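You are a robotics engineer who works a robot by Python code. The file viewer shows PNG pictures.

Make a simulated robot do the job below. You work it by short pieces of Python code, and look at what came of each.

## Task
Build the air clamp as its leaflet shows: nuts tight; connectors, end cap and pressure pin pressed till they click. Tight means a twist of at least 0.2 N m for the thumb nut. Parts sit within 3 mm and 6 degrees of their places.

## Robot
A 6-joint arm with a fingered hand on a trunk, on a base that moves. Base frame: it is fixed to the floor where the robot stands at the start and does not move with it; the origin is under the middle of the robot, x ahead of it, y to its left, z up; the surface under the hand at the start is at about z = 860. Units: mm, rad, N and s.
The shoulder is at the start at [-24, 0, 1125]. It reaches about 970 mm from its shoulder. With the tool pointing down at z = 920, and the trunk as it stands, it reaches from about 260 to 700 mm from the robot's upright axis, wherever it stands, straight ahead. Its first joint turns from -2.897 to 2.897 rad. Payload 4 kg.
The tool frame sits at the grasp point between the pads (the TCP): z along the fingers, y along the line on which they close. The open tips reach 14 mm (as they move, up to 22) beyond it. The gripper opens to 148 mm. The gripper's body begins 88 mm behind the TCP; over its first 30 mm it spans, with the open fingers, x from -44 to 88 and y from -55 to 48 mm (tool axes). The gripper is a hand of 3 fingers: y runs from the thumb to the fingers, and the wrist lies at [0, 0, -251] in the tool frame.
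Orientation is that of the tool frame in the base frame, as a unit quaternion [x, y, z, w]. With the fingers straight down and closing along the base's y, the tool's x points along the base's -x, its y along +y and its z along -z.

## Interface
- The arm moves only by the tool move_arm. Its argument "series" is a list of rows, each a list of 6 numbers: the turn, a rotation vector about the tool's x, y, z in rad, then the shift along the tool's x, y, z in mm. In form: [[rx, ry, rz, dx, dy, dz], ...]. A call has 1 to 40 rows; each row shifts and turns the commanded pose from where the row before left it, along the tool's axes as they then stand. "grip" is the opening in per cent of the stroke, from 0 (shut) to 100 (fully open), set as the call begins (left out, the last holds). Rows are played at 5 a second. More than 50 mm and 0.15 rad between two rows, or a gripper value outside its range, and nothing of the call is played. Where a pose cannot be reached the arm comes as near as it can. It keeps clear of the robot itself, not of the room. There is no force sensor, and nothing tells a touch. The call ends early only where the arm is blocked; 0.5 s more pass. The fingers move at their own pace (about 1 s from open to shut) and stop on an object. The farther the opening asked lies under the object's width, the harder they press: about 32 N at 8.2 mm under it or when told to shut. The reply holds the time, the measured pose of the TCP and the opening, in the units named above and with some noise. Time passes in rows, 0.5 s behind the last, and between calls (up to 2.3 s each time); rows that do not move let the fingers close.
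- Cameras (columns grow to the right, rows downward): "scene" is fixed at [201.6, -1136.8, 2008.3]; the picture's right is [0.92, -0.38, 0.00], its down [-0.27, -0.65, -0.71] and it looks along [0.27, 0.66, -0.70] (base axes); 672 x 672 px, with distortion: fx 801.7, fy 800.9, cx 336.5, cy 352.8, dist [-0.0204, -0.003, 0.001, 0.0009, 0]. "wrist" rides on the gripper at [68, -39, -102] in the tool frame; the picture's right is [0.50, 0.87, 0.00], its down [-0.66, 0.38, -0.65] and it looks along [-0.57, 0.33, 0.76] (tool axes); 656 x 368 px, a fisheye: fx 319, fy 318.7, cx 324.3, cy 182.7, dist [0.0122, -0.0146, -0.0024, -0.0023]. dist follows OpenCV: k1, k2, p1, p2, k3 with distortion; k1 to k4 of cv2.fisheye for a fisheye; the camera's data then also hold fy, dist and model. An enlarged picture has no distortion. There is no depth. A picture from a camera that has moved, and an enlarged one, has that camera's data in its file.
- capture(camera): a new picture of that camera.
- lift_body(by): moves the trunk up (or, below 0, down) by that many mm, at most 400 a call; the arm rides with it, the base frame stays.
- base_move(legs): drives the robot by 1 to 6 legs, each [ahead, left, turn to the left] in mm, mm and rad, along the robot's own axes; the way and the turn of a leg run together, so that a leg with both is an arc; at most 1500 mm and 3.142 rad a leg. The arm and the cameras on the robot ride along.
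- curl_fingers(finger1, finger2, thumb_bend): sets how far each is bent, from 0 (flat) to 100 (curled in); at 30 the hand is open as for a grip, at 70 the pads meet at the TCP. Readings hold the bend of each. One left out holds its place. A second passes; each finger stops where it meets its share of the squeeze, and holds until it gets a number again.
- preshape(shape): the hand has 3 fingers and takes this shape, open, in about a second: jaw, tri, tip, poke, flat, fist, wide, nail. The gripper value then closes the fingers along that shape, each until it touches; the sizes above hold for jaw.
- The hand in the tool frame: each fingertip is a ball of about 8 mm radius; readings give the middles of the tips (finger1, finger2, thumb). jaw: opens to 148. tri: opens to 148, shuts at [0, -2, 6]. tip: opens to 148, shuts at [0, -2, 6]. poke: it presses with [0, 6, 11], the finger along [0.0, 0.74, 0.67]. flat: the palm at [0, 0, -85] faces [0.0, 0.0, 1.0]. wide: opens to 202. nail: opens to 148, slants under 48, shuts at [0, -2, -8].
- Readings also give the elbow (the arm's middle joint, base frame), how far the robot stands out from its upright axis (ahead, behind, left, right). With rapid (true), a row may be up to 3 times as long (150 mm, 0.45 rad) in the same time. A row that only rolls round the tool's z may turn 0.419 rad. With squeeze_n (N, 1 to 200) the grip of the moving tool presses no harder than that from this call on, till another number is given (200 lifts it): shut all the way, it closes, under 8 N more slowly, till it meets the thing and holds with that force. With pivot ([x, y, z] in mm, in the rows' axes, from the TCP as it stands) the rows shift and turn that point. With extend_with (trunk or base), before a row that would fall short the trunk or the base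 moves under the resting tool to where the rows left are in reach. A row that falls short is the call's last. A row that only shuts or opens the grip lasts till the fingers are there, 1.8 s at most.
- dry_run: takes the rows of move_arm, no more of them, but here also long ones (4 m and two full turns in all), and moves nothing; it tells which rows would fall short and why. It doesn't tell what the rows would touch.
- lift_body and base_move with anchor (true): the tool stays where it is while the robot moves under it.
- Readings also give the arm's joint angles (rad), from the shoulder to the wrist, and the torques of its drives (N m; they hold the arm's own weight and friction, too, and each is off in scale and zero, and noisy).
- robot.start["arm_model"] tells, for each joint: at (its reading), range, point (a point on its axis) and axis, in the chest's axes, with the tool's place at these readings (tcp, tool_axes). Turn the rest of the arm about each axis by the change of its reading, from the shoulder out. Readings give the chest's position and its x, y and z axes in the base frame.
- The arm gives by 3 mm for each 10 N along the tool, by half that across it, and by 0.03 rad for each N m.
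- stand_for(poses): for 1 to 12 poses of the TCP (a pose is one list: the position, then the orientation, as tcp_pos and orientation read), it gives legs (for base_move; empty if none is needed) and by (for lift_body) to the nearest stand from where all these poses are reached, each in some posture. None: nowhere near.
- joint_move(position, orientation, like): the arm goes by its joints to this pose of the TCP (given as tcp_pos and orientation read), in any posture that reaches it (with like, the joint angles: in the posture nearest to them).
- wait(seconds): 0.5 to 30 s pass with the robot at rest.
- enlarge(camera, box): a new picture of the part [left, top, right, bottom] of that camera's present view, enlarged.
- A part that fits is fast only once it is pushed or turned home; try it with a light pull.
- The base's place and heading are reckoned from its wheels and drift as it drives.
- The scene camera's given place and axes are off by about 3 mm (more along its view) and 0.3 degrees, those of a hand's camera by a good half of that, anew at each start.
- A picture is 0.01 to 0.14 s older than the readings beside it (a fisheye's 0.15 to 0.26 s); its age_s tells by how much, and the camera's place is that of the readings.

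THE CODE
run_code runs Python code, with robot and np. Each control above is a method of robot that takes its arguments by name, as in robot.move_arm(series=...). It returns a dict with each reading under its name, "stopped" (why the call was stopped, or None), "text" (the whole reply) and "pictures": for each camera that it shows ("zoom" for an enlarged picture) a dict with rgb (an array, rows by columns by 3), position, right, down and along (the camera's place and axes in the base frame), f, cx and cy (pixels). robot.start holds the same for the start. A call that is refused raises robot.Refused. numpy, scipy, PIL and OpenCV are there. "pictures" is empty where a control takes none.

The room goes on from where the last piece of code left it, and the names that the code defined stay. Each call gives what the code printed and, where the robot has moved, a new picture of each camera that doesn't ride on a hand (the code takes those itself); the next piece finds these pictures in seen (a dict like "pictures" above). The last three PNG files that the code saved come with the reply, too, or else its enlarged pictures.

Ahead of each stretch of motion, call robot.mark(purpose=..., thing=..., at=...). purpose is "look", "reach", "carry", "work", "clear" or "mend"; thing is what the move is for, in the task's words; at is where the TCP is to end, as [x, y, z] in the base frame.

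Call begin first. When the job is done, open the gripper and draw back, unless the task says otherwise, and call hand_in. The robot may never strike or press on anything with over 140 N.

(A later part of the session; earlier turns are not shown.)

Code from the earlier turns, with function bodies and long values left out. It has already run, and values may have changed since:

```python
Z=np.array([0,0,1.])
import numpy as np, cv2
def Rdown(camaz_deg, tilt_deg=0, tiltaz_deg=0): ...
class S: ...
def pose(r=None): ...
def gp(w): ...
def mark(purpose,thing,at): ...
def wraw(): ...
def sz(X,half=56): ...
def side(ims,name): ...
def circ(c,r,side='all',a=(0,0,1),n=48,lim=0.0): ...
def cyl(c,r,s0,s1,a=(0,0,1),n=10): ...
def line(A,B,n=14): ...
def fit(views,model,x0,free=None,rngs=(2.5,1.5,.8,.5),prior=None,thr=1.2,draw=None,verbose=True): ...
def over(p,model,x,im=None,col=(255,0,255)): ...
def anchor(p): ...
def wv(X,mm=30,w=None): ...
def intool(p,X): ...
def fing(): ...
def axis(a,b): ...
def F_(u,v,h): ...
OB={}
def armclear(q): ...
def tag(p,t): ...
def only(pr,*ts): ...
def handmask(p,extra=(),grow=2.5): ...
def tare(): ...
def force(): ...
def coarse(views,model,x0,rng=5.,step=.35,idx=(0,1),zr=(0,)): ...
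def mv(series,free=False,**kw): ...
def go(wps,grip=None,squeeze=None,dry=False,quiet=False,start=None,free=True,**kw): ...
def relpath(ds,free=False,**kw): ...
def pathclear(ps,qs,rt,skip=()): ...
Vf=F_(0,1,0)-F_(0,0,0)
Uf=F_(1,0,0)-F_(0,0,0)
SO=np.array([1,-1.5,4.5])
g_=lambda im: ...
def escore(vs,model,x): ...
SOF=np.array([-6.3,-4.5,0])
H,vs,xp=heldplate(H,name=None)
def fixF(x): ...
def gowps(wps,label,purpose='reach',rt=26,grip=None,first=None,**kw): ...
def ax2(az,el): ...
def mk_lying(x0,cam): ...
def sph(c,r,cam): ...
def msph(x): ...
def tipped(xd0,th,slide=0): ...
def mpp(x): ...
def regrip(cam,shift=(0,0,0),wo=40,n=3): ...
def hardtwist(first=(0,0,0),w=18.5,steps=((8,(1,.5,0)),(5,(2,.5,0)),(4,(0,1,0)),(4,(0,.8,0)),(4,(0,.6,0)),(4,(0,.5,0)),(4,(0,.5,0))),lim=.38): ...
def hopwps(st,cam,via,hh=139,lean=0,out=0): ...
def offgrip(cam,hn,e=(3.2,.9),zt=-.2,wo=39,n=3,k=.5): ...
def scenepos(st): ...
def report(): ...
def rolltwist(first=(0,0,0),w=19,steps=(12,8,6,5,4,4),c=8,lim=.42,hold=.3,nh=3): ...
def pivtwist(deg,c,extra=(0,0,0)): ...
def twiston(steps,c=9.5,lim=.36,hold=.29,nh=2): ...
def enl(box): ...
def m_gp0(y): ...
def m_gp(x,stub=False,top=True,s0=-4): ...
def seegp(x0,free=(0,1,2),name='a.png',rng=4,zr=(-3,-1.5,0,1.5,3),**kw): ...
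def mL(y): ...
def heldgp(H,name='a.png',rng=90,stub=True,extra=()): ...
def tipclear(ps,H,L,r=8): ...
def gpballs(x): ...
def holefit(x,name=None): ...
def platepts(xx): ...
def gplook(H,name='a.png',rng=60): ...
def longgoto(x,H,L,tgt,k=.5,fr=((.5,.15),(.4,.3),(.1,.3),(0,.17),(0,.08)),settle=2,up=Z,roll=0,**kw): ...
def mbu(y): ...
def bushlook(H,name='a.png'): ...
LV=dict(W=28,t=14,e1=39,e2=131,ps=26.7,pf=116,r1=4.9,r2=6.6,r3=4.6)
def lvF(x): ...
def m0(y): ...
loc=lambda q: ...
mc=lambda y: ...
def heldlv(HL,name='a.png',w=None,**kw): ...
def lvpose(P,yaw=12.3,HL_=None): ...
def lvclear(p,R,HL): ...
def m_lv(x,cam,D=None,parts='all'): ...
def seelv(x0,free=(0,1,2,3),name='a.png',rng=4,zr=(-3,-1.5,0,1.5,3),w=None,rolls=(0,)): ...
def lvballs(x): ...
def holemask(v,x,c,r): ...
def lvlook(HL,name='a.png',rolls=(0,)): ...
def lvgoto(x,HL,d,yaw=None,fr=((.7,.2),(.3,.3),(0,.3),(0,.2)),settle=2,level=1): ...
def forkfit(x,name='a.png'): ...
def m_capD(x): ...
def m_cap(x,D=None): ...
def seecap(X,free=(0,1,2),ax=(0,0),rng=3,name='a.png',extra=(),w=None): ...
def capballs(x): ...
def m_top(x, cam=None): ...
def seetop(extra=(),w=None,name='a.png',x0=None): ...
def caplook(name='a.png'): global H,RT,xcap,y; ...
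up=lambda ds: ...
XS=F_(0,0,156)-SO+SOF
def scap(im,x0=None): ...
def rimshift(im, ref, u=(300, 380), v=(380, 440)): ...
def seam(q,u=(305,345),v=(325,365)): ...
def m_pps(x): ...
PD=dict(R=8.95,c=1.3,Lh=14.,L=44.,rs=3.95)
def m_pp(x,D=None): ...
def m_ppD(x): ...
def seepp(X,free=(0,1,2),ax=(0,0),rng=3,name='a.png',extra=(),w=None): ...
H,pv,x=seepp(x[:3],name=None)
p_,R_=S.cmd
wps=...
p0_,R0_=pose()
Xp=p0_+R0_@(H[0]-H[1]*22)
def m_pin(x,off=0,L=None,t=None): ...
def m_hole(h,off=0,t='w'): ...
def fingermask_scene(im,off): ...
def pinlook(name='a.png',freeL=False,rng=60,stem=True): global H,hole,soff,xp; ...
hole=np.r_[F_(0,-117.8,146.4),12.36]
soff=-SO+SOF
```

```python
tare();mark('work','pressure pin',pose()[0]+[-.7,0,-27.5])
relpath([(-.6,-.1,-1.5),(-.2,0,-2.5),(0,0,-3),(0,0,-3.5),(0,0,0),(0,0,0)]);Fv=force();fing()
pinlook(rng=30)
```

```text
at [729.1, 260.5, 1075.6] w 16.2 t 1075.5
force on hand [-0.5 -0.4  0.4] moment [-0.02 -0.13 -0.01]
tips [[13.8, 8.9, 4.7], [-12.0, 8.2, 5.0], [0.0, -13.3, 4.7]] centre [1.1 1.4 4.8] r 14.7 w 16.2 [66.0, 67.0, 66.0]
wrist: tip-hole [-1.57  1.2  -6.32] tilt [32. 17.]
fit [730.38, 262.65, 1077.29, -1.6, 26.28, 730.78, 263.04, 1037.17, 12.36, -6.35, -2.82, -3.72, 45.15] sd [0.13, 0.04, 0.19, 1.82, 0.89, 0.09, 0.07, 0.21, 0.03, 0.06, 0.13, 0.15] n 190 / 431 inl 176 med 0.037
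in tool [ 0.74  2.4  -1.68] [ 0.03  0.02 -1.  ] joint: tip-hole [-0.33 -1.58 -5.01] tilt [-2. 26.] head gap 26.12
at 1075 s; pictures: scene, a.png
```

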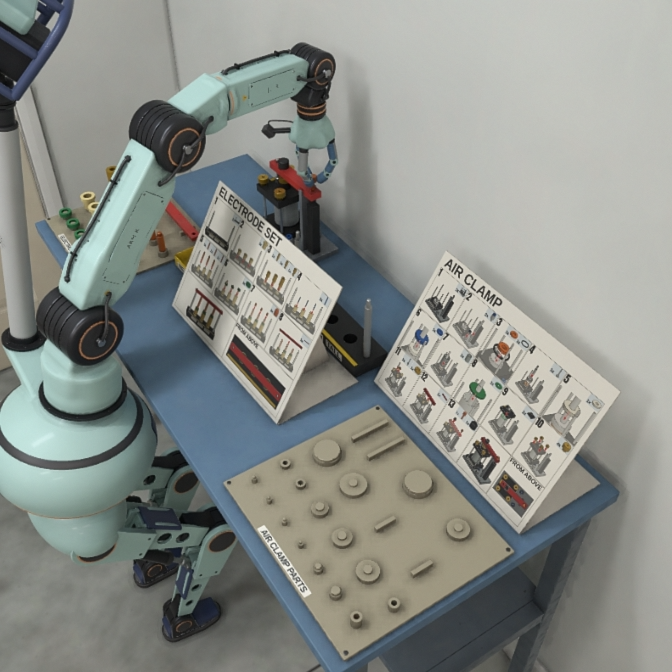

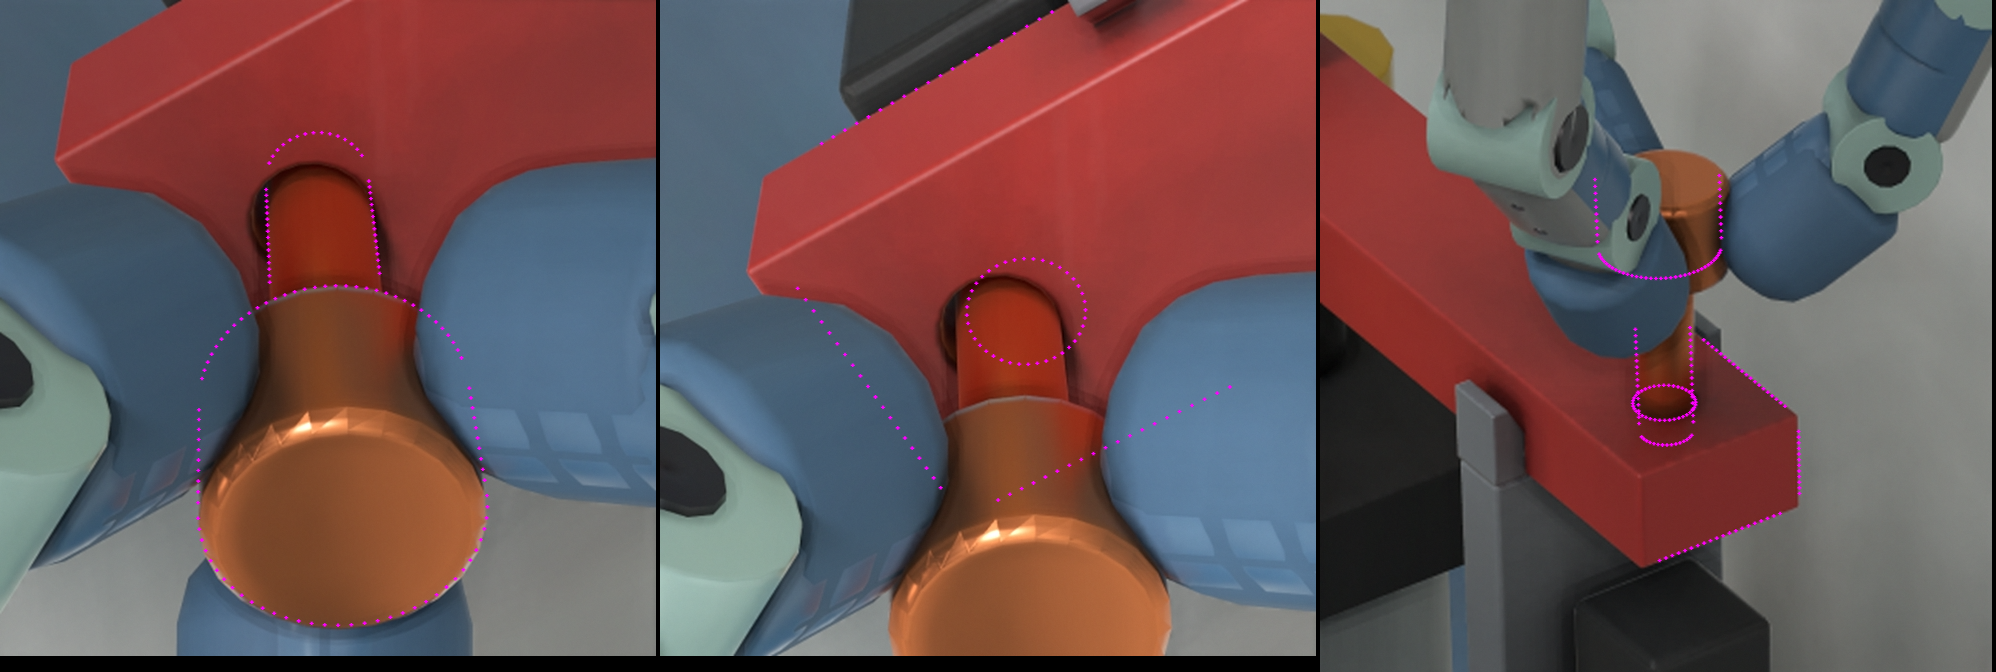

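```python
relpath([(.5,-.9,-4),(.2,-.4,-5),(0,0,-4),(0,0,-2.3),(0,0,0)]);Fv=force();fing()
XP=F_(0,-117.8,150)-SO+SOF
side([wv(np.r_[731.4,260.2,1047],mm=24),sz(XP,20)],'a.png')
```

```text
at [730.0, 258.3, 1063.0] w 16.0 t 1076.8
force on hand [-0.6  1.8  8.4] moment [-0.12 -0.15 -0.03]
tips [[12.9, 9.1, 4.6], [-12.0, 8.2, 5.0], [0.6, -12.2, 4.0]] centre [0.7 1.9 4.5] r 14.1 w 16.0 [66.0, 67.0, 66.0]
at 1077 s; pictures: scene, a.png
```

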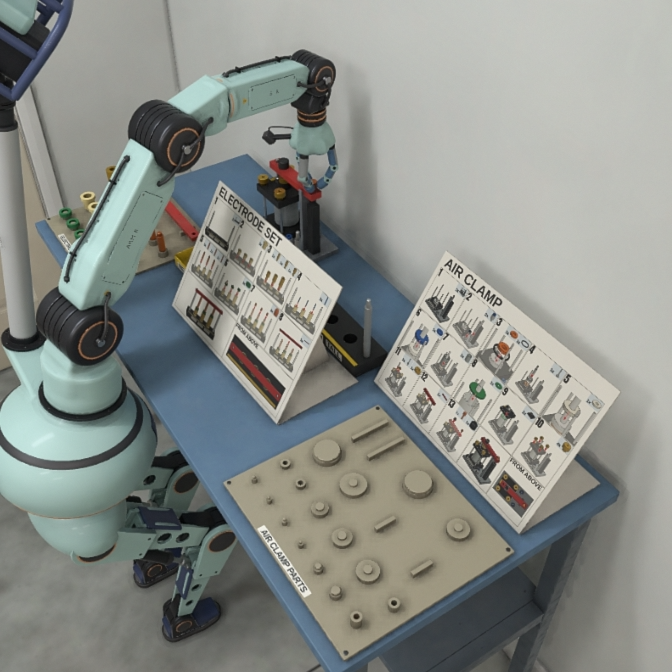

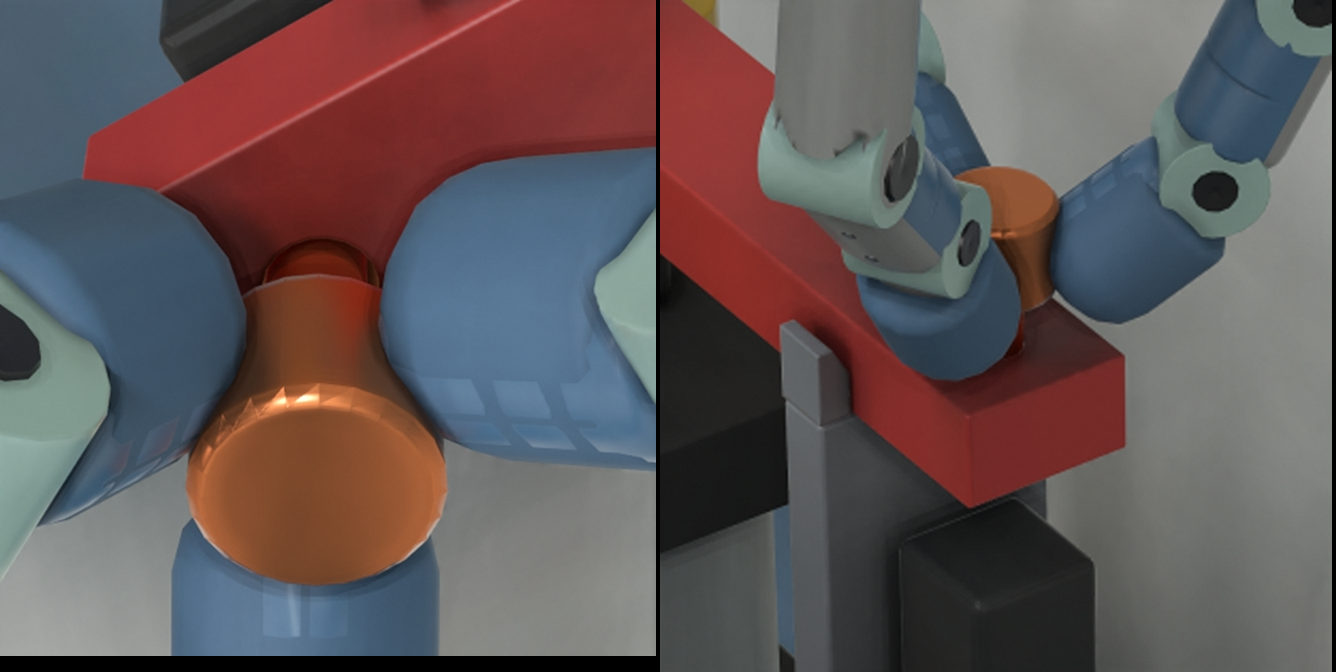

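```python
mark('work','pressure pin',pose()[0])
refp0=sz(XP,20)
mv([[0]*6]*2,grip=gp(36),squeeze_n=20);fing();force();print(pose()[0])
refp1=sz(XP,20)
Hs,pv,xs_=seepp(np.r_[731.4,260.2,1064],free=range(5),name=None,rng=3)
side([over(pv,m_pp,xs_),refp0,refp1],'a.png')
```

```text
tips [[22.0, 12.5, 5.6], [-22.6, 13.0, 6.6], [-0.8, -25.9, 6.3]] centre [-0.4 -0.1  6.2] r 25.8 w 36.7 [60.0, 60.0, 60.0]
force on hand [-0.8  0.5  0.4] moment [-0.07 -0.17 -0.04]
[ 729.9  257.7 1058. ]
fit [731.03, 260.5, 1063.24, 7.16, -13.64] sd [0.21, 0.06, 0.17, 14.77, 5.06] n 79 / 90 inl 75 med 0.036
in tool [ 1.36  2.74 -5.22] [-0.006, -0.0, -1.0] t 1078.0
at 1078 s; pictures: scene
```

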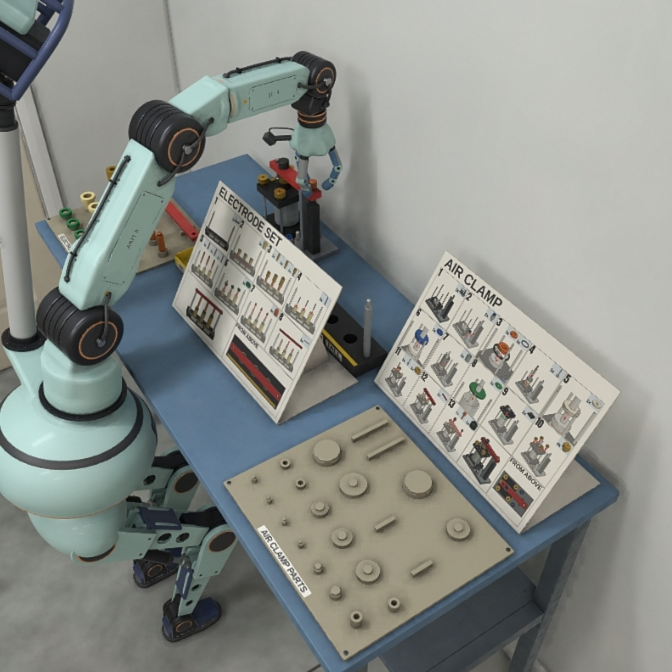

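View /workdir/runs/start0/a.png

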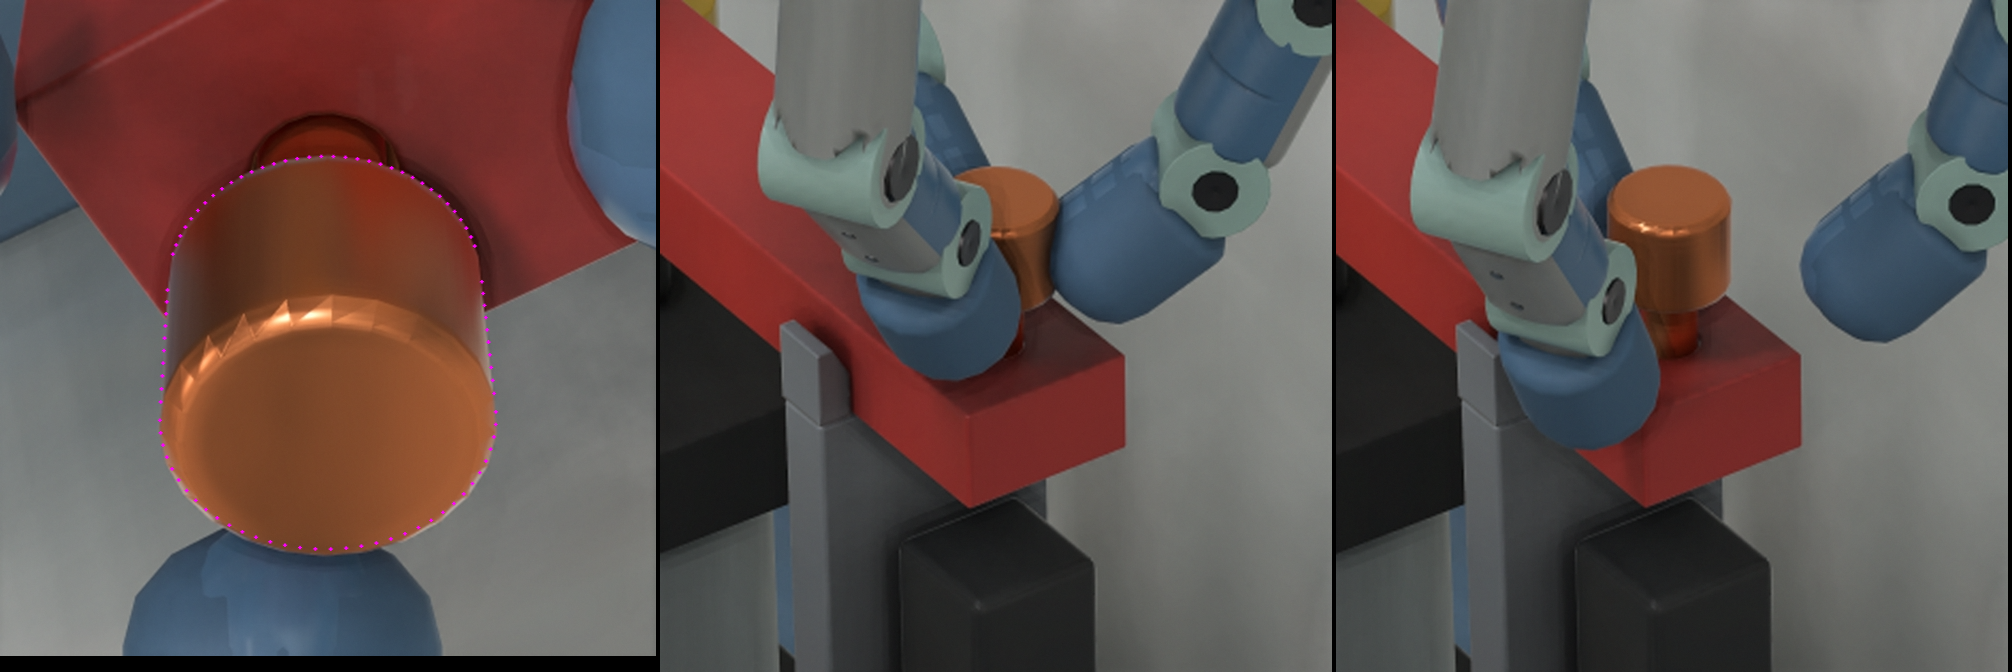

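```python
d=S.cmd[1]@np.array([3.0,2.5,0]);d[2]=0;print(d,S.cmd[0])
mark('work','pressure pin',pose()[0]+d+Z*26)
mv(up([d*.2+Z*6,d*.4+Z*11,d*.4+Z*8]))
mv([[0]*6]*3,grip=0,squeeze_n=16);fing();print(pose()[0],S.cmd[0]);tare()
w=wraw();pv=wv(xs_[:3],mm=24,w=w);print(intool(pv,xs_[:3]))
Hs,pv2,x2_=seepp(xs_[:3],free=(0,1),name=None,rng=2.5)
refp2=sz(XP,20);side([over(pv2,m_pp,x2_),refp2],'b.png')
```

```text
[-0.16  3.9   0.  ] [ 731.02  257.29 1061.34]
tips [[4.7, 2.8, 6.3], [-5.2, 3.2, 5.1], [0.0, -6.4, 6.1]] centre [-0.4 -0.4  5.8] r 6.0 w 0.0 [70.0, 71.0, 70.0]
[ 730.4  261.9 1087. ] [ 730.86  261.2  1086.34]
[-1.64 -0.57 23.75]
fit [732.21, 260.18, 1064.74, 0.0, 0.0] sd [0.01, 0.01] n 35 / 90 inl 35 med 0.025
in tool [-2.66  0.09 22.24] [0.008, 0.004, -1.0] t 1080.9
at 1081 s; pictures: scene, b.png
```

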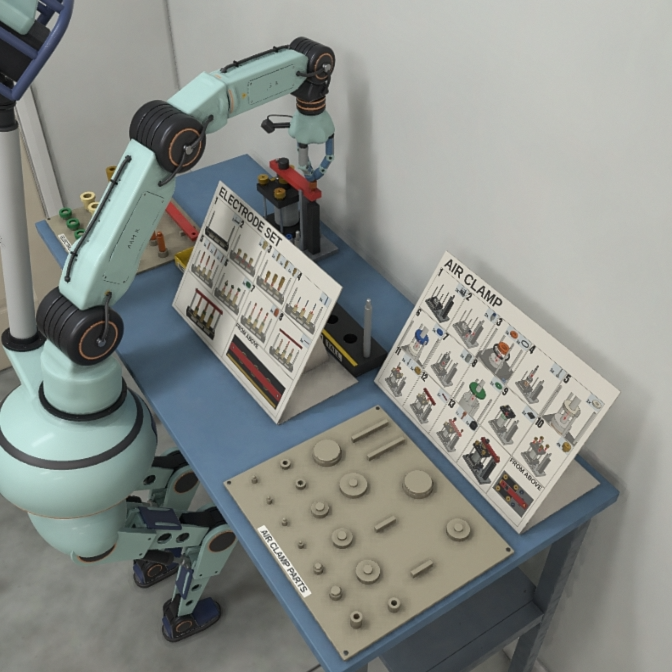

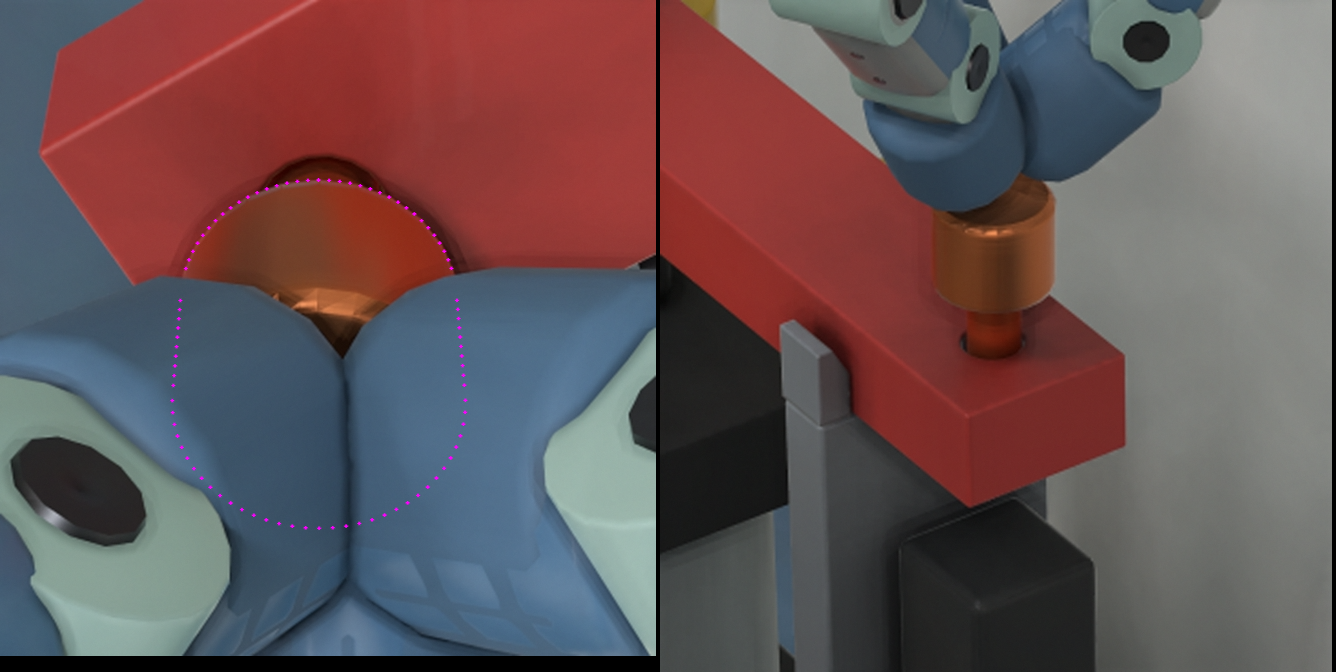

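```python
def headgap(im):
    # lower edge of the orange head in the scene enlargement, against the picture before the press
    def e(q):
        a=q['rgb'][250:400,318:348].astype(float).mean(1);s=(a[:,1]/(a[:,0]+1));return a,s
    return None
mark('work','pressure pin',pose()[0]+[-.2,-1.8,-17])
relpath([(-.2,-1.4,-4),(0,-.4,-3.5),(0,0,-3),(0,0,-3),(0,0,0),(0,0,0)]);force();fing()
im=sz(XP,20);side([wv(xs_[:3]-Z*6,mm=24),im],'b.png')
```

```text
at [728.2, 260.9, 1076.2] w 0.0 t 1082.2
force on hand [0.6 1.1 8.8] moment [0.14 0.2  0.03]
tips [[4.7, 2.8, 6.3], [-5.2, 3.2, 5.1], [0.0, -6.4, 6.1]] centre [-0.4 -0.4  5.8] r 6.0 w 0.0 [71.0, 71.0, 70.0]
at 1082 s; pictures: scene, b.png
```

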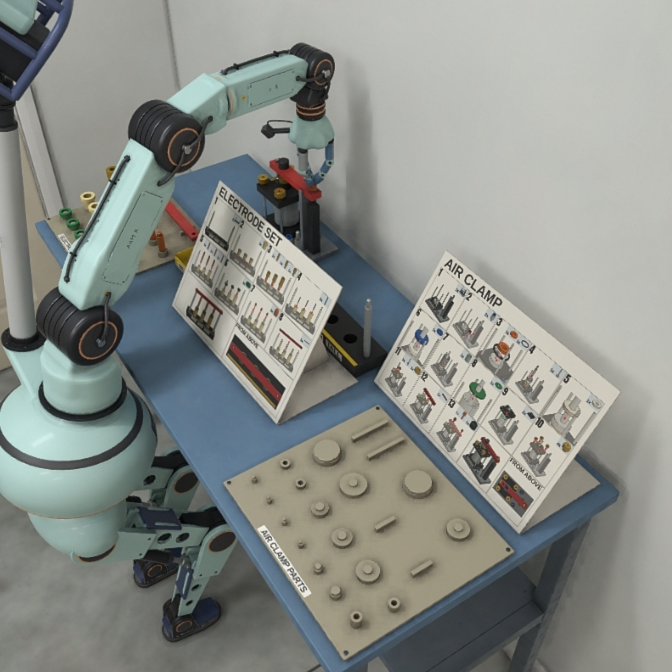

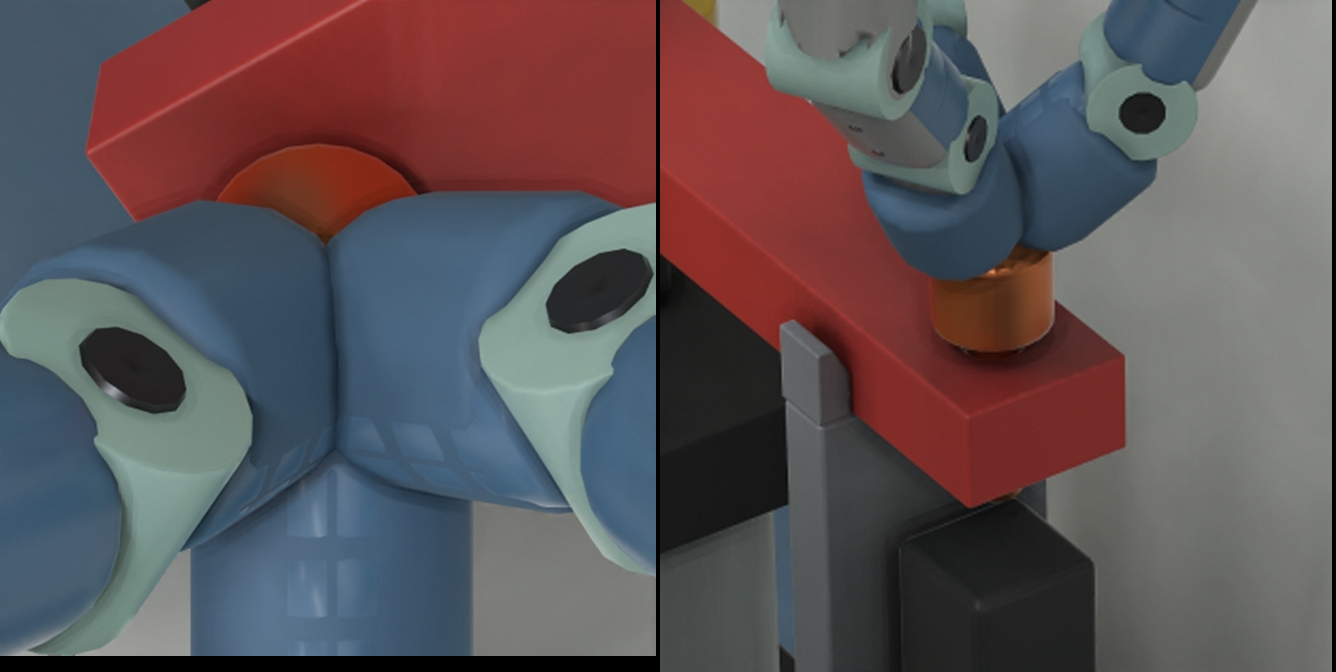

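```python
relpath([(.5,-.3,-3),(.3,-.1,-3),(0,0,-2.5),(0,0,0),(0,0,0)]);force();fing()
im1=sz(XP,20);side([wv(xs_[:3]-Z*9,mm=24),im1,sz(F_(0,-50,140)-SO+SOF,50)],'b.png')
```

```text
at [730.0, 260.4, 1070.8] w 0.0 t 1083.3
force on hand [-0.8  1.7 16.6] moment [ 0.19  0.02 -0.04]
tips [[4.7, 2.8, 6.3], [-5.2, 3.2, 5.1], [0.0, -6.4, 6.1]] centre [-0.4 -0.4  5.8] r 6.0 w 0.0 [71.0, 71.0, 70.0]
at 1083 s; pictures: scene
```

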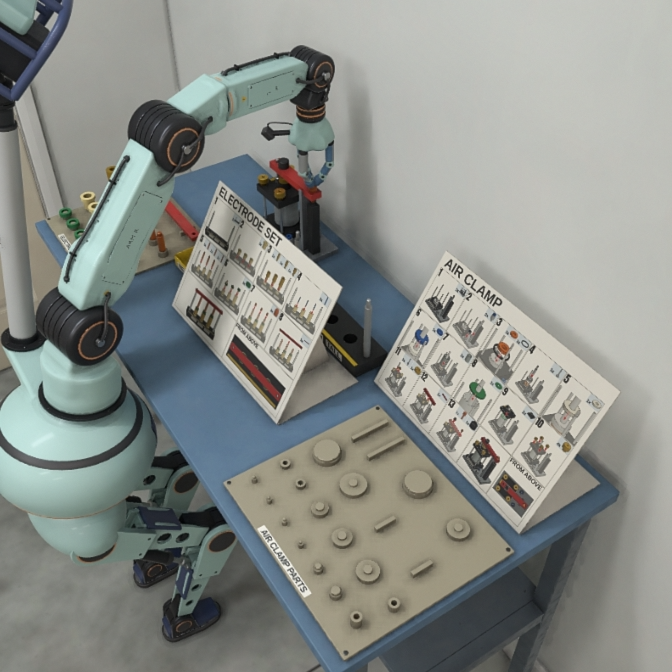

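View /workdir/runs/start0/b.png

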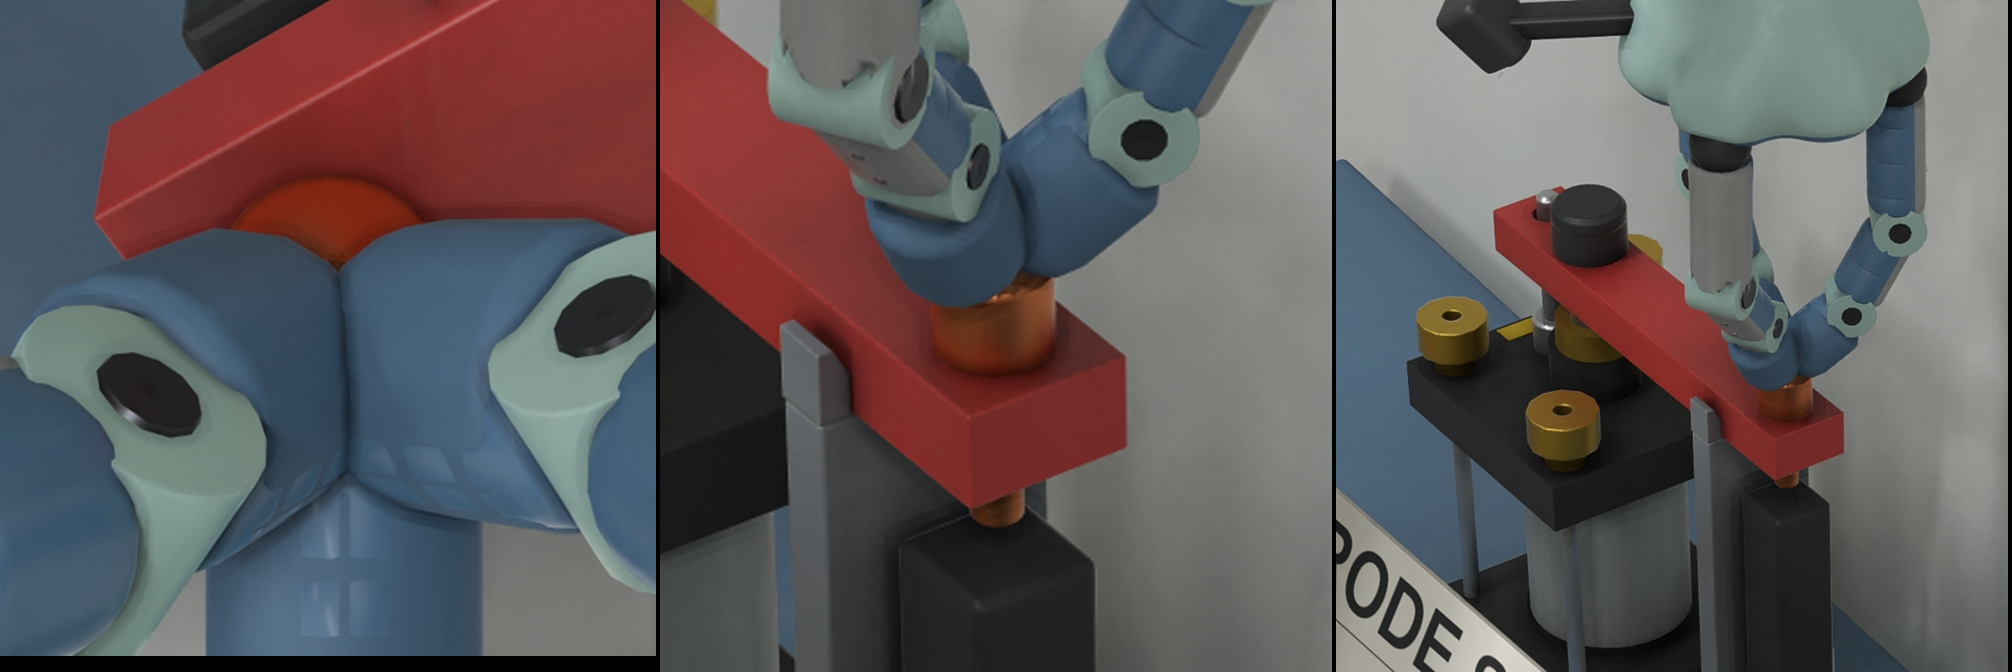

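```python
relpath([(0,0,-3.5),(0,0,0),(0,0,0)]);force();fing();print(S.cmd[0])
im2=sz(XP,20)
def tipy(q): 
    a=q['rgb'][495:560,325:350].astype(float).mean(1);s=a[:,0]-a[:,2];k=np.nonzero(s>s.max()*.4)[0].max();return 495+k+(s[k]-s.max()*.4)/(s[k]-s[k+1])
print('stem tip row',tipy(im1),tipy(im2))
side([im1,im2,sz(XS,16)],'c.png')
```

```text
at [729.5, 260.3, 1070.7] w 0.0 t 1084.0
force on hand [ 2.   3.3 24. ] moment [0.02 0.1  0.  ]
tips [[4.7, 2.8, 6.3], [-5.2, 3.2, 5.1], [0.0, -6.4, 6.1]] centre [-0.4 -0.4  5.8] r 6.0 w 0.0 [71.0, 71.0, 70.0]
[ 731.46  259.   1060.84]
stem tip row 525.8253846153846 526.4075862068966
at 1084 s; pictures: scene
```

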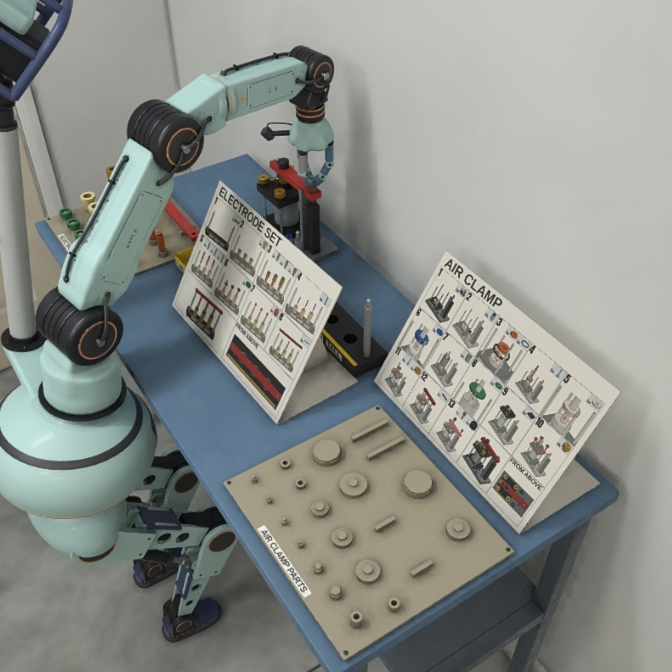

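View /workdir/runs/start0/c.png

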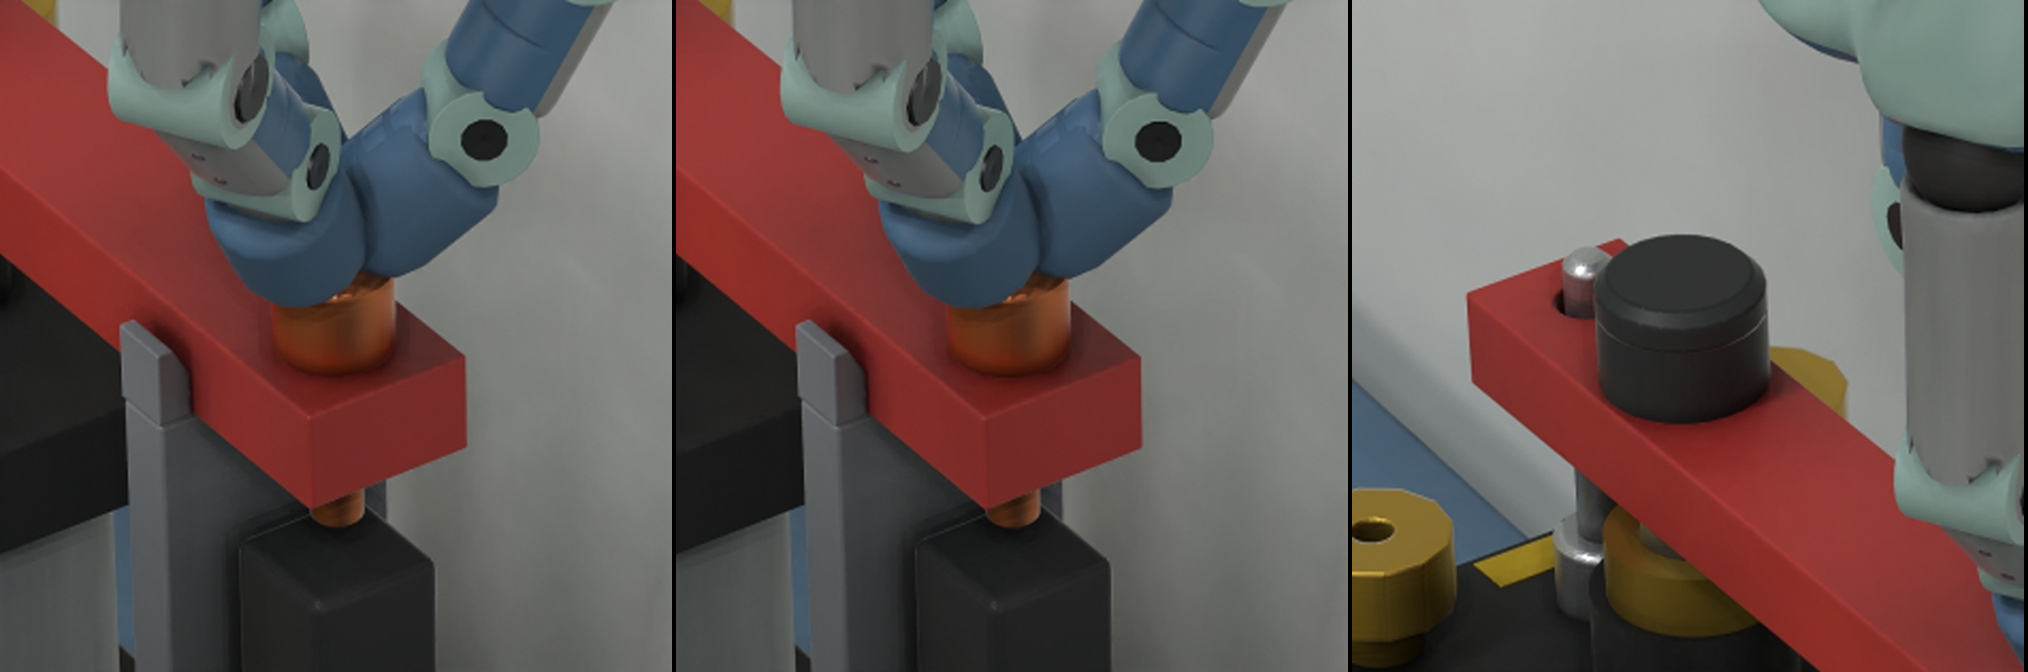

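```python
mark('work','pressure pin',np.r_[730.5,260,1059])
mv(up([(0,0.3,7),(-.3,0.4,6.2)]))
mv([[0]*6]*1+up([(0,-.3,-4.5),(0,-.5,-6),(0,0,-3.5),(0,0,0),(0,0,0)]),grip=gp(32),squeeze_n=20);fing();print(pose()[0],S.cmd[0]);tare()
Hs,pv,xs_=seepp(np.r_[731.4,260.2,1053.5],free=(0,1,2),name=None,rng=3)
im3=sz(XP,20);print(tipy(im3));side([over(pv,m_pp,xs_),im3],'b.png')
```

```text
tips [[21.6, 12.8, 6.3], [-21.0, 11.9, 6.0], [0.0, -23.9, 5.3]] centre [0.6 0.5 5.9] r 24.4 w 33.5 [62.0, 62.0, 61.0]
[ 731.5  260.1 1059.2] [ 731.16  258.9  1060.04]
fit [731.51, 260.15, 1054.17, 0.0, 0.0] sd [0.05, 0.02, 0.08] n 90 / 90 inl 90 med 0.028
in tool [-0.01  0.02  5.03] [0.009, 0.004, -1.0] t 1086.7
525.5843416370107
at 1087 s; pictures: scene, b.png
```

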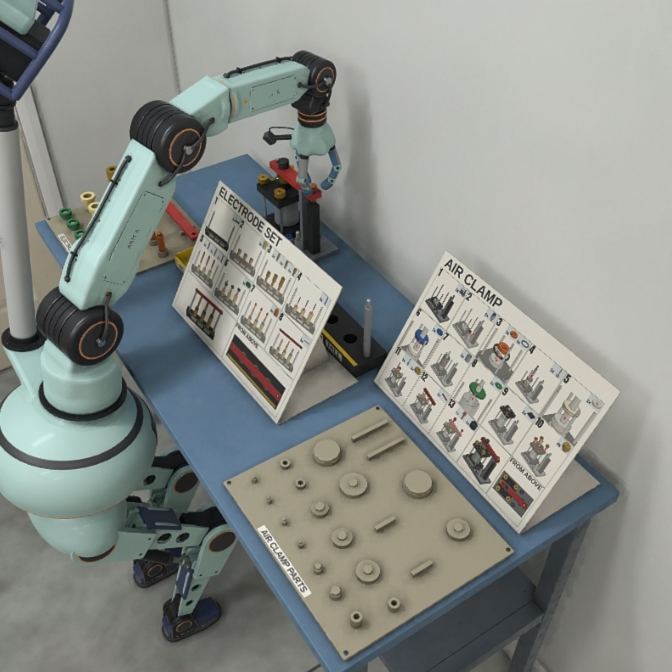

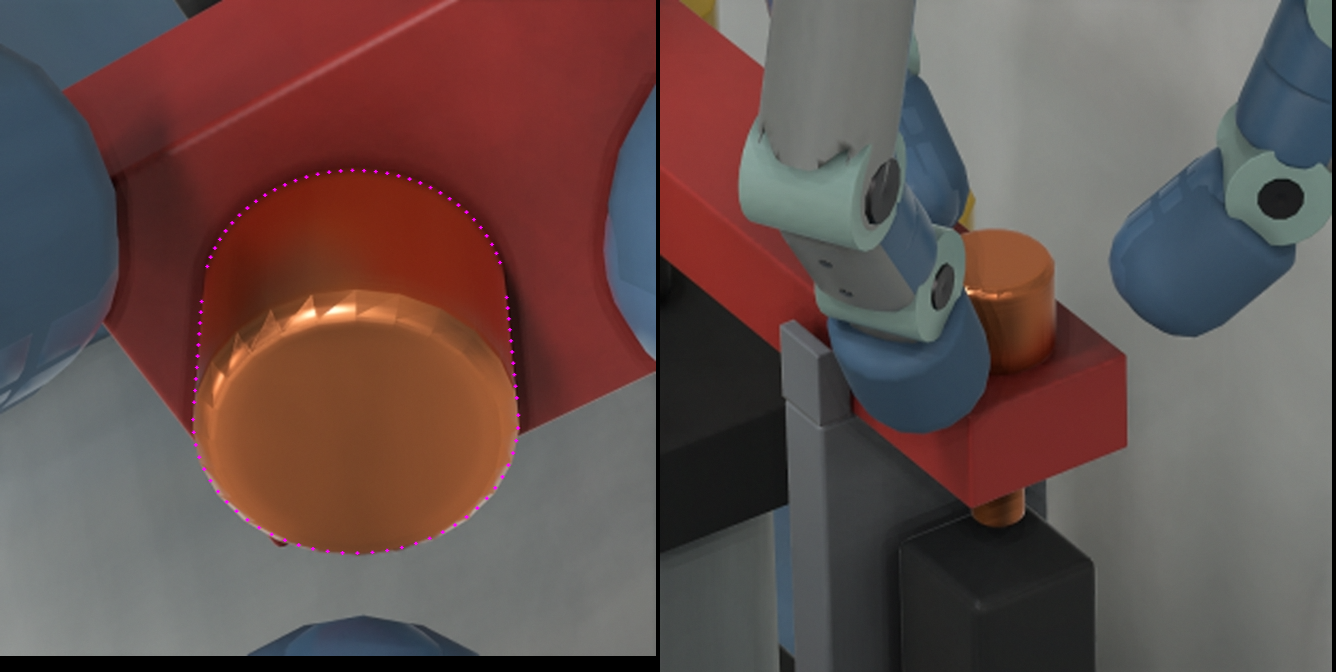

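```python
mark('work','pressure pin',pose()[0]+Z*2.5)
mv([[0,0,0,.8,-.4,1.0]]+[[0]*6]*2,grip=gp(11),squeeze_n=9);fing();force();tare();im4=sz(XP,20)
mv(up([(0,0,1.8),(0,0,2),(0,0,0),(0,0,0)]));print(pose()[0]);force();fing()
im5=sz(XP,20);print(tipy(im4),tipy(im5));side([im4,im5],'b.png')
```

```text
tips [[13.6, 7.1, 5.6], [-13.1, 7.9, 4.9], [0.0, -15.8, 5.2]] centre [ 0.  -0.3  5.2] r 15.5 w 16.8 [67.0, 67.0, 65.0]
force on hand [-0.1 -0.2 -0.6] moment [ 0.05 -0.04  0.01]
[ 729.4  260.5 1059.9]
force on hand [-0.4  1.5 -2.4] moment [ 0.06 -0.01 -0.02]
tips [[12.9, 7.1, 5.1], [-11.5, 7.4, 5.3], [-0.7, -14.4, 5.1]] centre [ 0.6 -0.2  5.2] r 14.3 w 17.2 [67.0, 67.0, 65.0]
525.5030303030303 511.9050314465409
at 1089 s; pictures: scene, b.png
```

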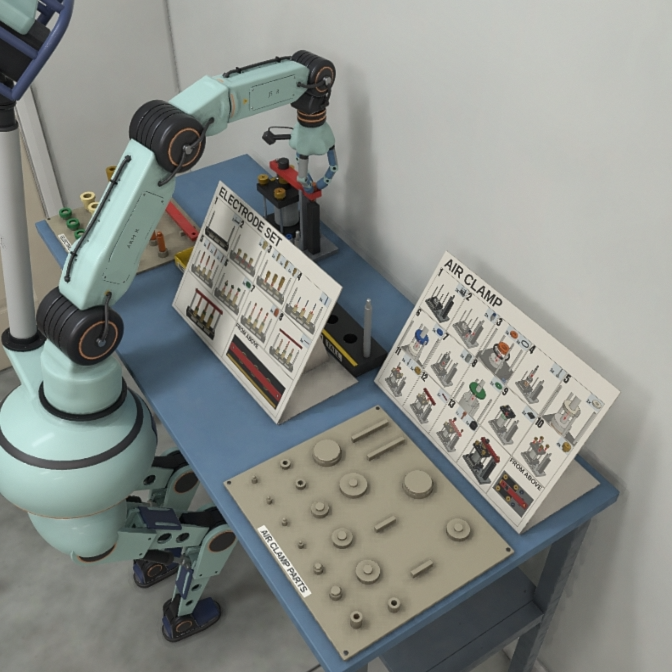

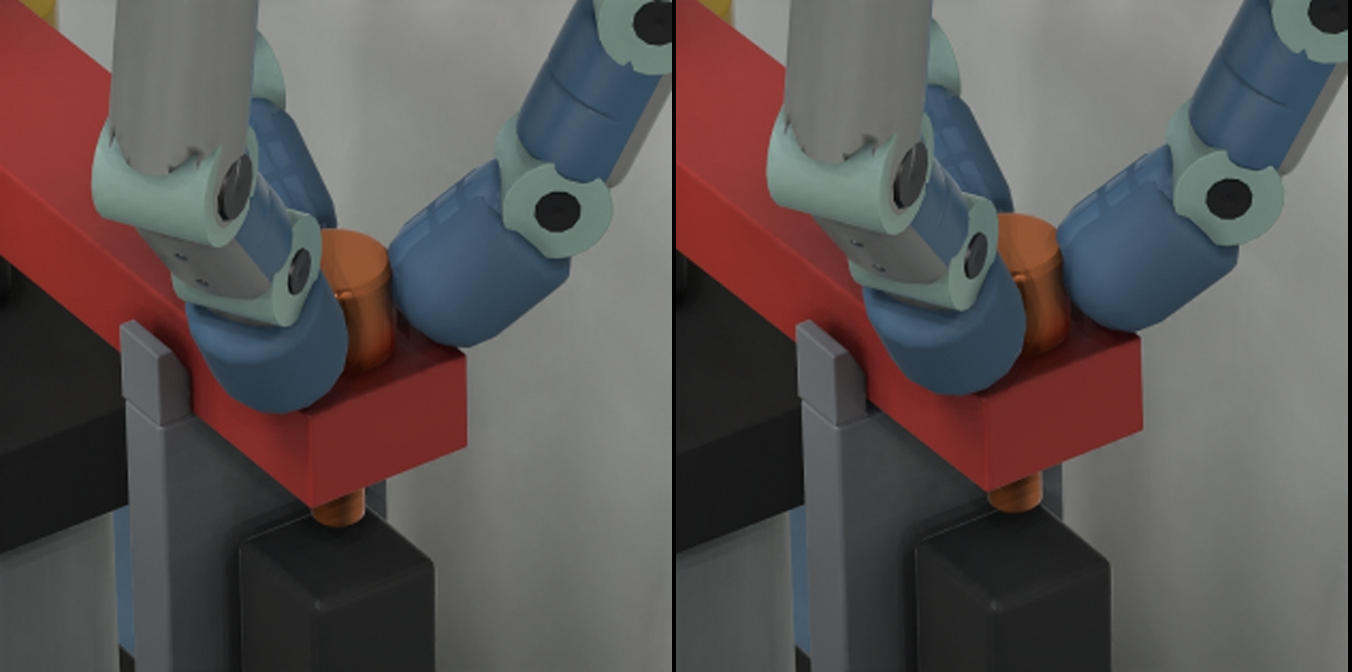

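```python
mark('work','pressure pin',pose()[0]-Z*3)
mv(up([(0,0,-2),(0,0,-1.8)]));print(pose()[0]);force()
mark('clear','pressure pin',pose()[0])
mv([[0]*6]*2,grip=gp(42),squeeze_n=20);fing();force()
im6=sz(XP,20);print(tipy(im3),tipy(im6));side([im3,im6,sz(XS,16)],'b.png')
```

```text
[ 730.1  260.8 1059.5]
force on hand [-0.   0.6 -0. ] moment [-0.09  0.02 -0.05]
tips [[25.1, 14.1, 5.7], [-25.4, 15.3, 6.5], [0.8, -30.2, 5.0]] centre [-0.5 -0.7  5.7] r 29.6 w 43.7 [59.0, 58.0, 58.0]
force on hand [0.  0.3 1. ] moment [ 0.   -0.03  0.02]
525.5843416370107 525.5926199261993
at 1091 s; pictures: scene
```

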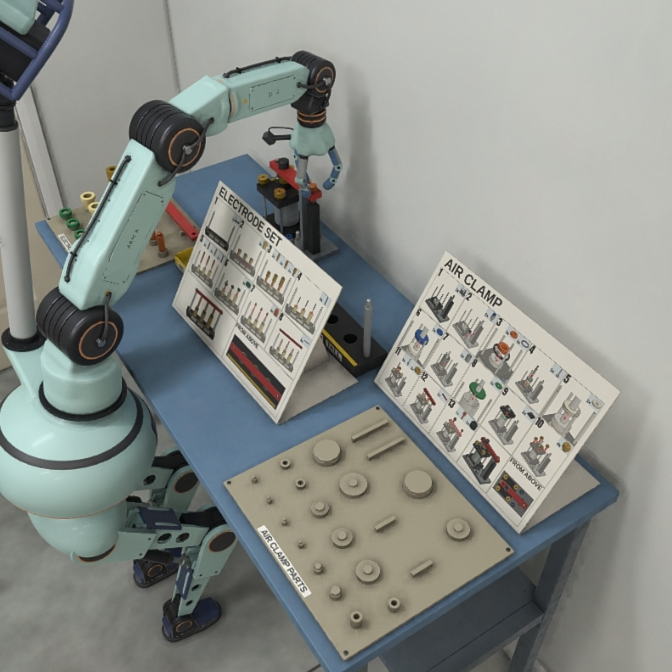

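View /workdir/runs/start0/b.png

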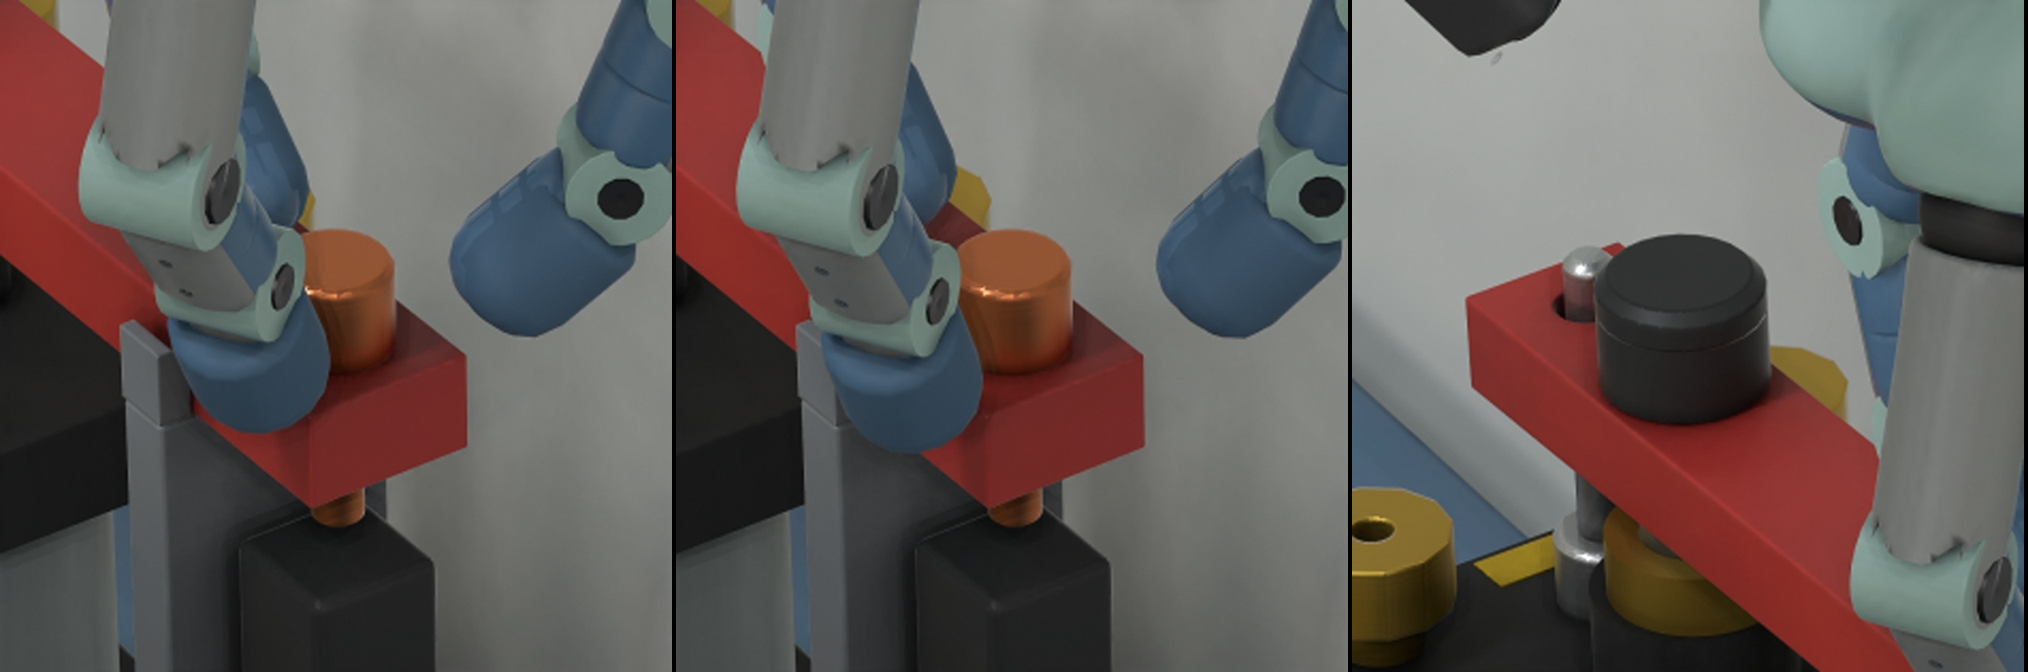

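```python
OB['ppin']=np.array([(3*np.cos(t),-117.8+3*np.sin(t),h,6) for t in np.arange(0,6.28,.8) for h in (150,155)])
p_,R_=S.cmd
wps=[(p_+Z*45,R_),(p_+Z*95-Uf*60+Vf*20,Rdown(162)),(p_+Z*125-Uf*120+Vf*40,Rdown(162))]
ps,qs=go(wps,dry=True,step=40,acc=12,blend=25);pathclear(ps,qs,30);print([(round(float(q[3]),2),armclear(q)) for q in qs],wps[-1][0])
w=wraw()
side([w['rgb'] if 'rgb' in w else w,g_(wv(F_(-39,-72,0),mm=30,w=w)['rgb']),g_(sz(F_(0,-72,10)-SO+SOF,40)['rgb'])],'a.png')
```

```text
ik err 0.0 margins [2.47, 1.57, 0.95, 2.79, 0.37, 2.66] end [-0.39, 0.1, 0.0, 1.23, -0.07, 1.64, -0.18] rows 8
every row is in reach
min clear (4.4, 'lever', 'f1') at row 0 of 8 | leaflet 72.5 at 8
[(1.09, 122.9), (1.06, 126.6), (1.0, 135.2), (0.99, 138.7), (1.05, 121.3), (1.11, 104.6), (1.17, 87.7), (1.21, 76.8), (1.23, 72.5)] [ 604.58  272.97 1184.05]
at 1091 s; pictures: scene, a.png
```

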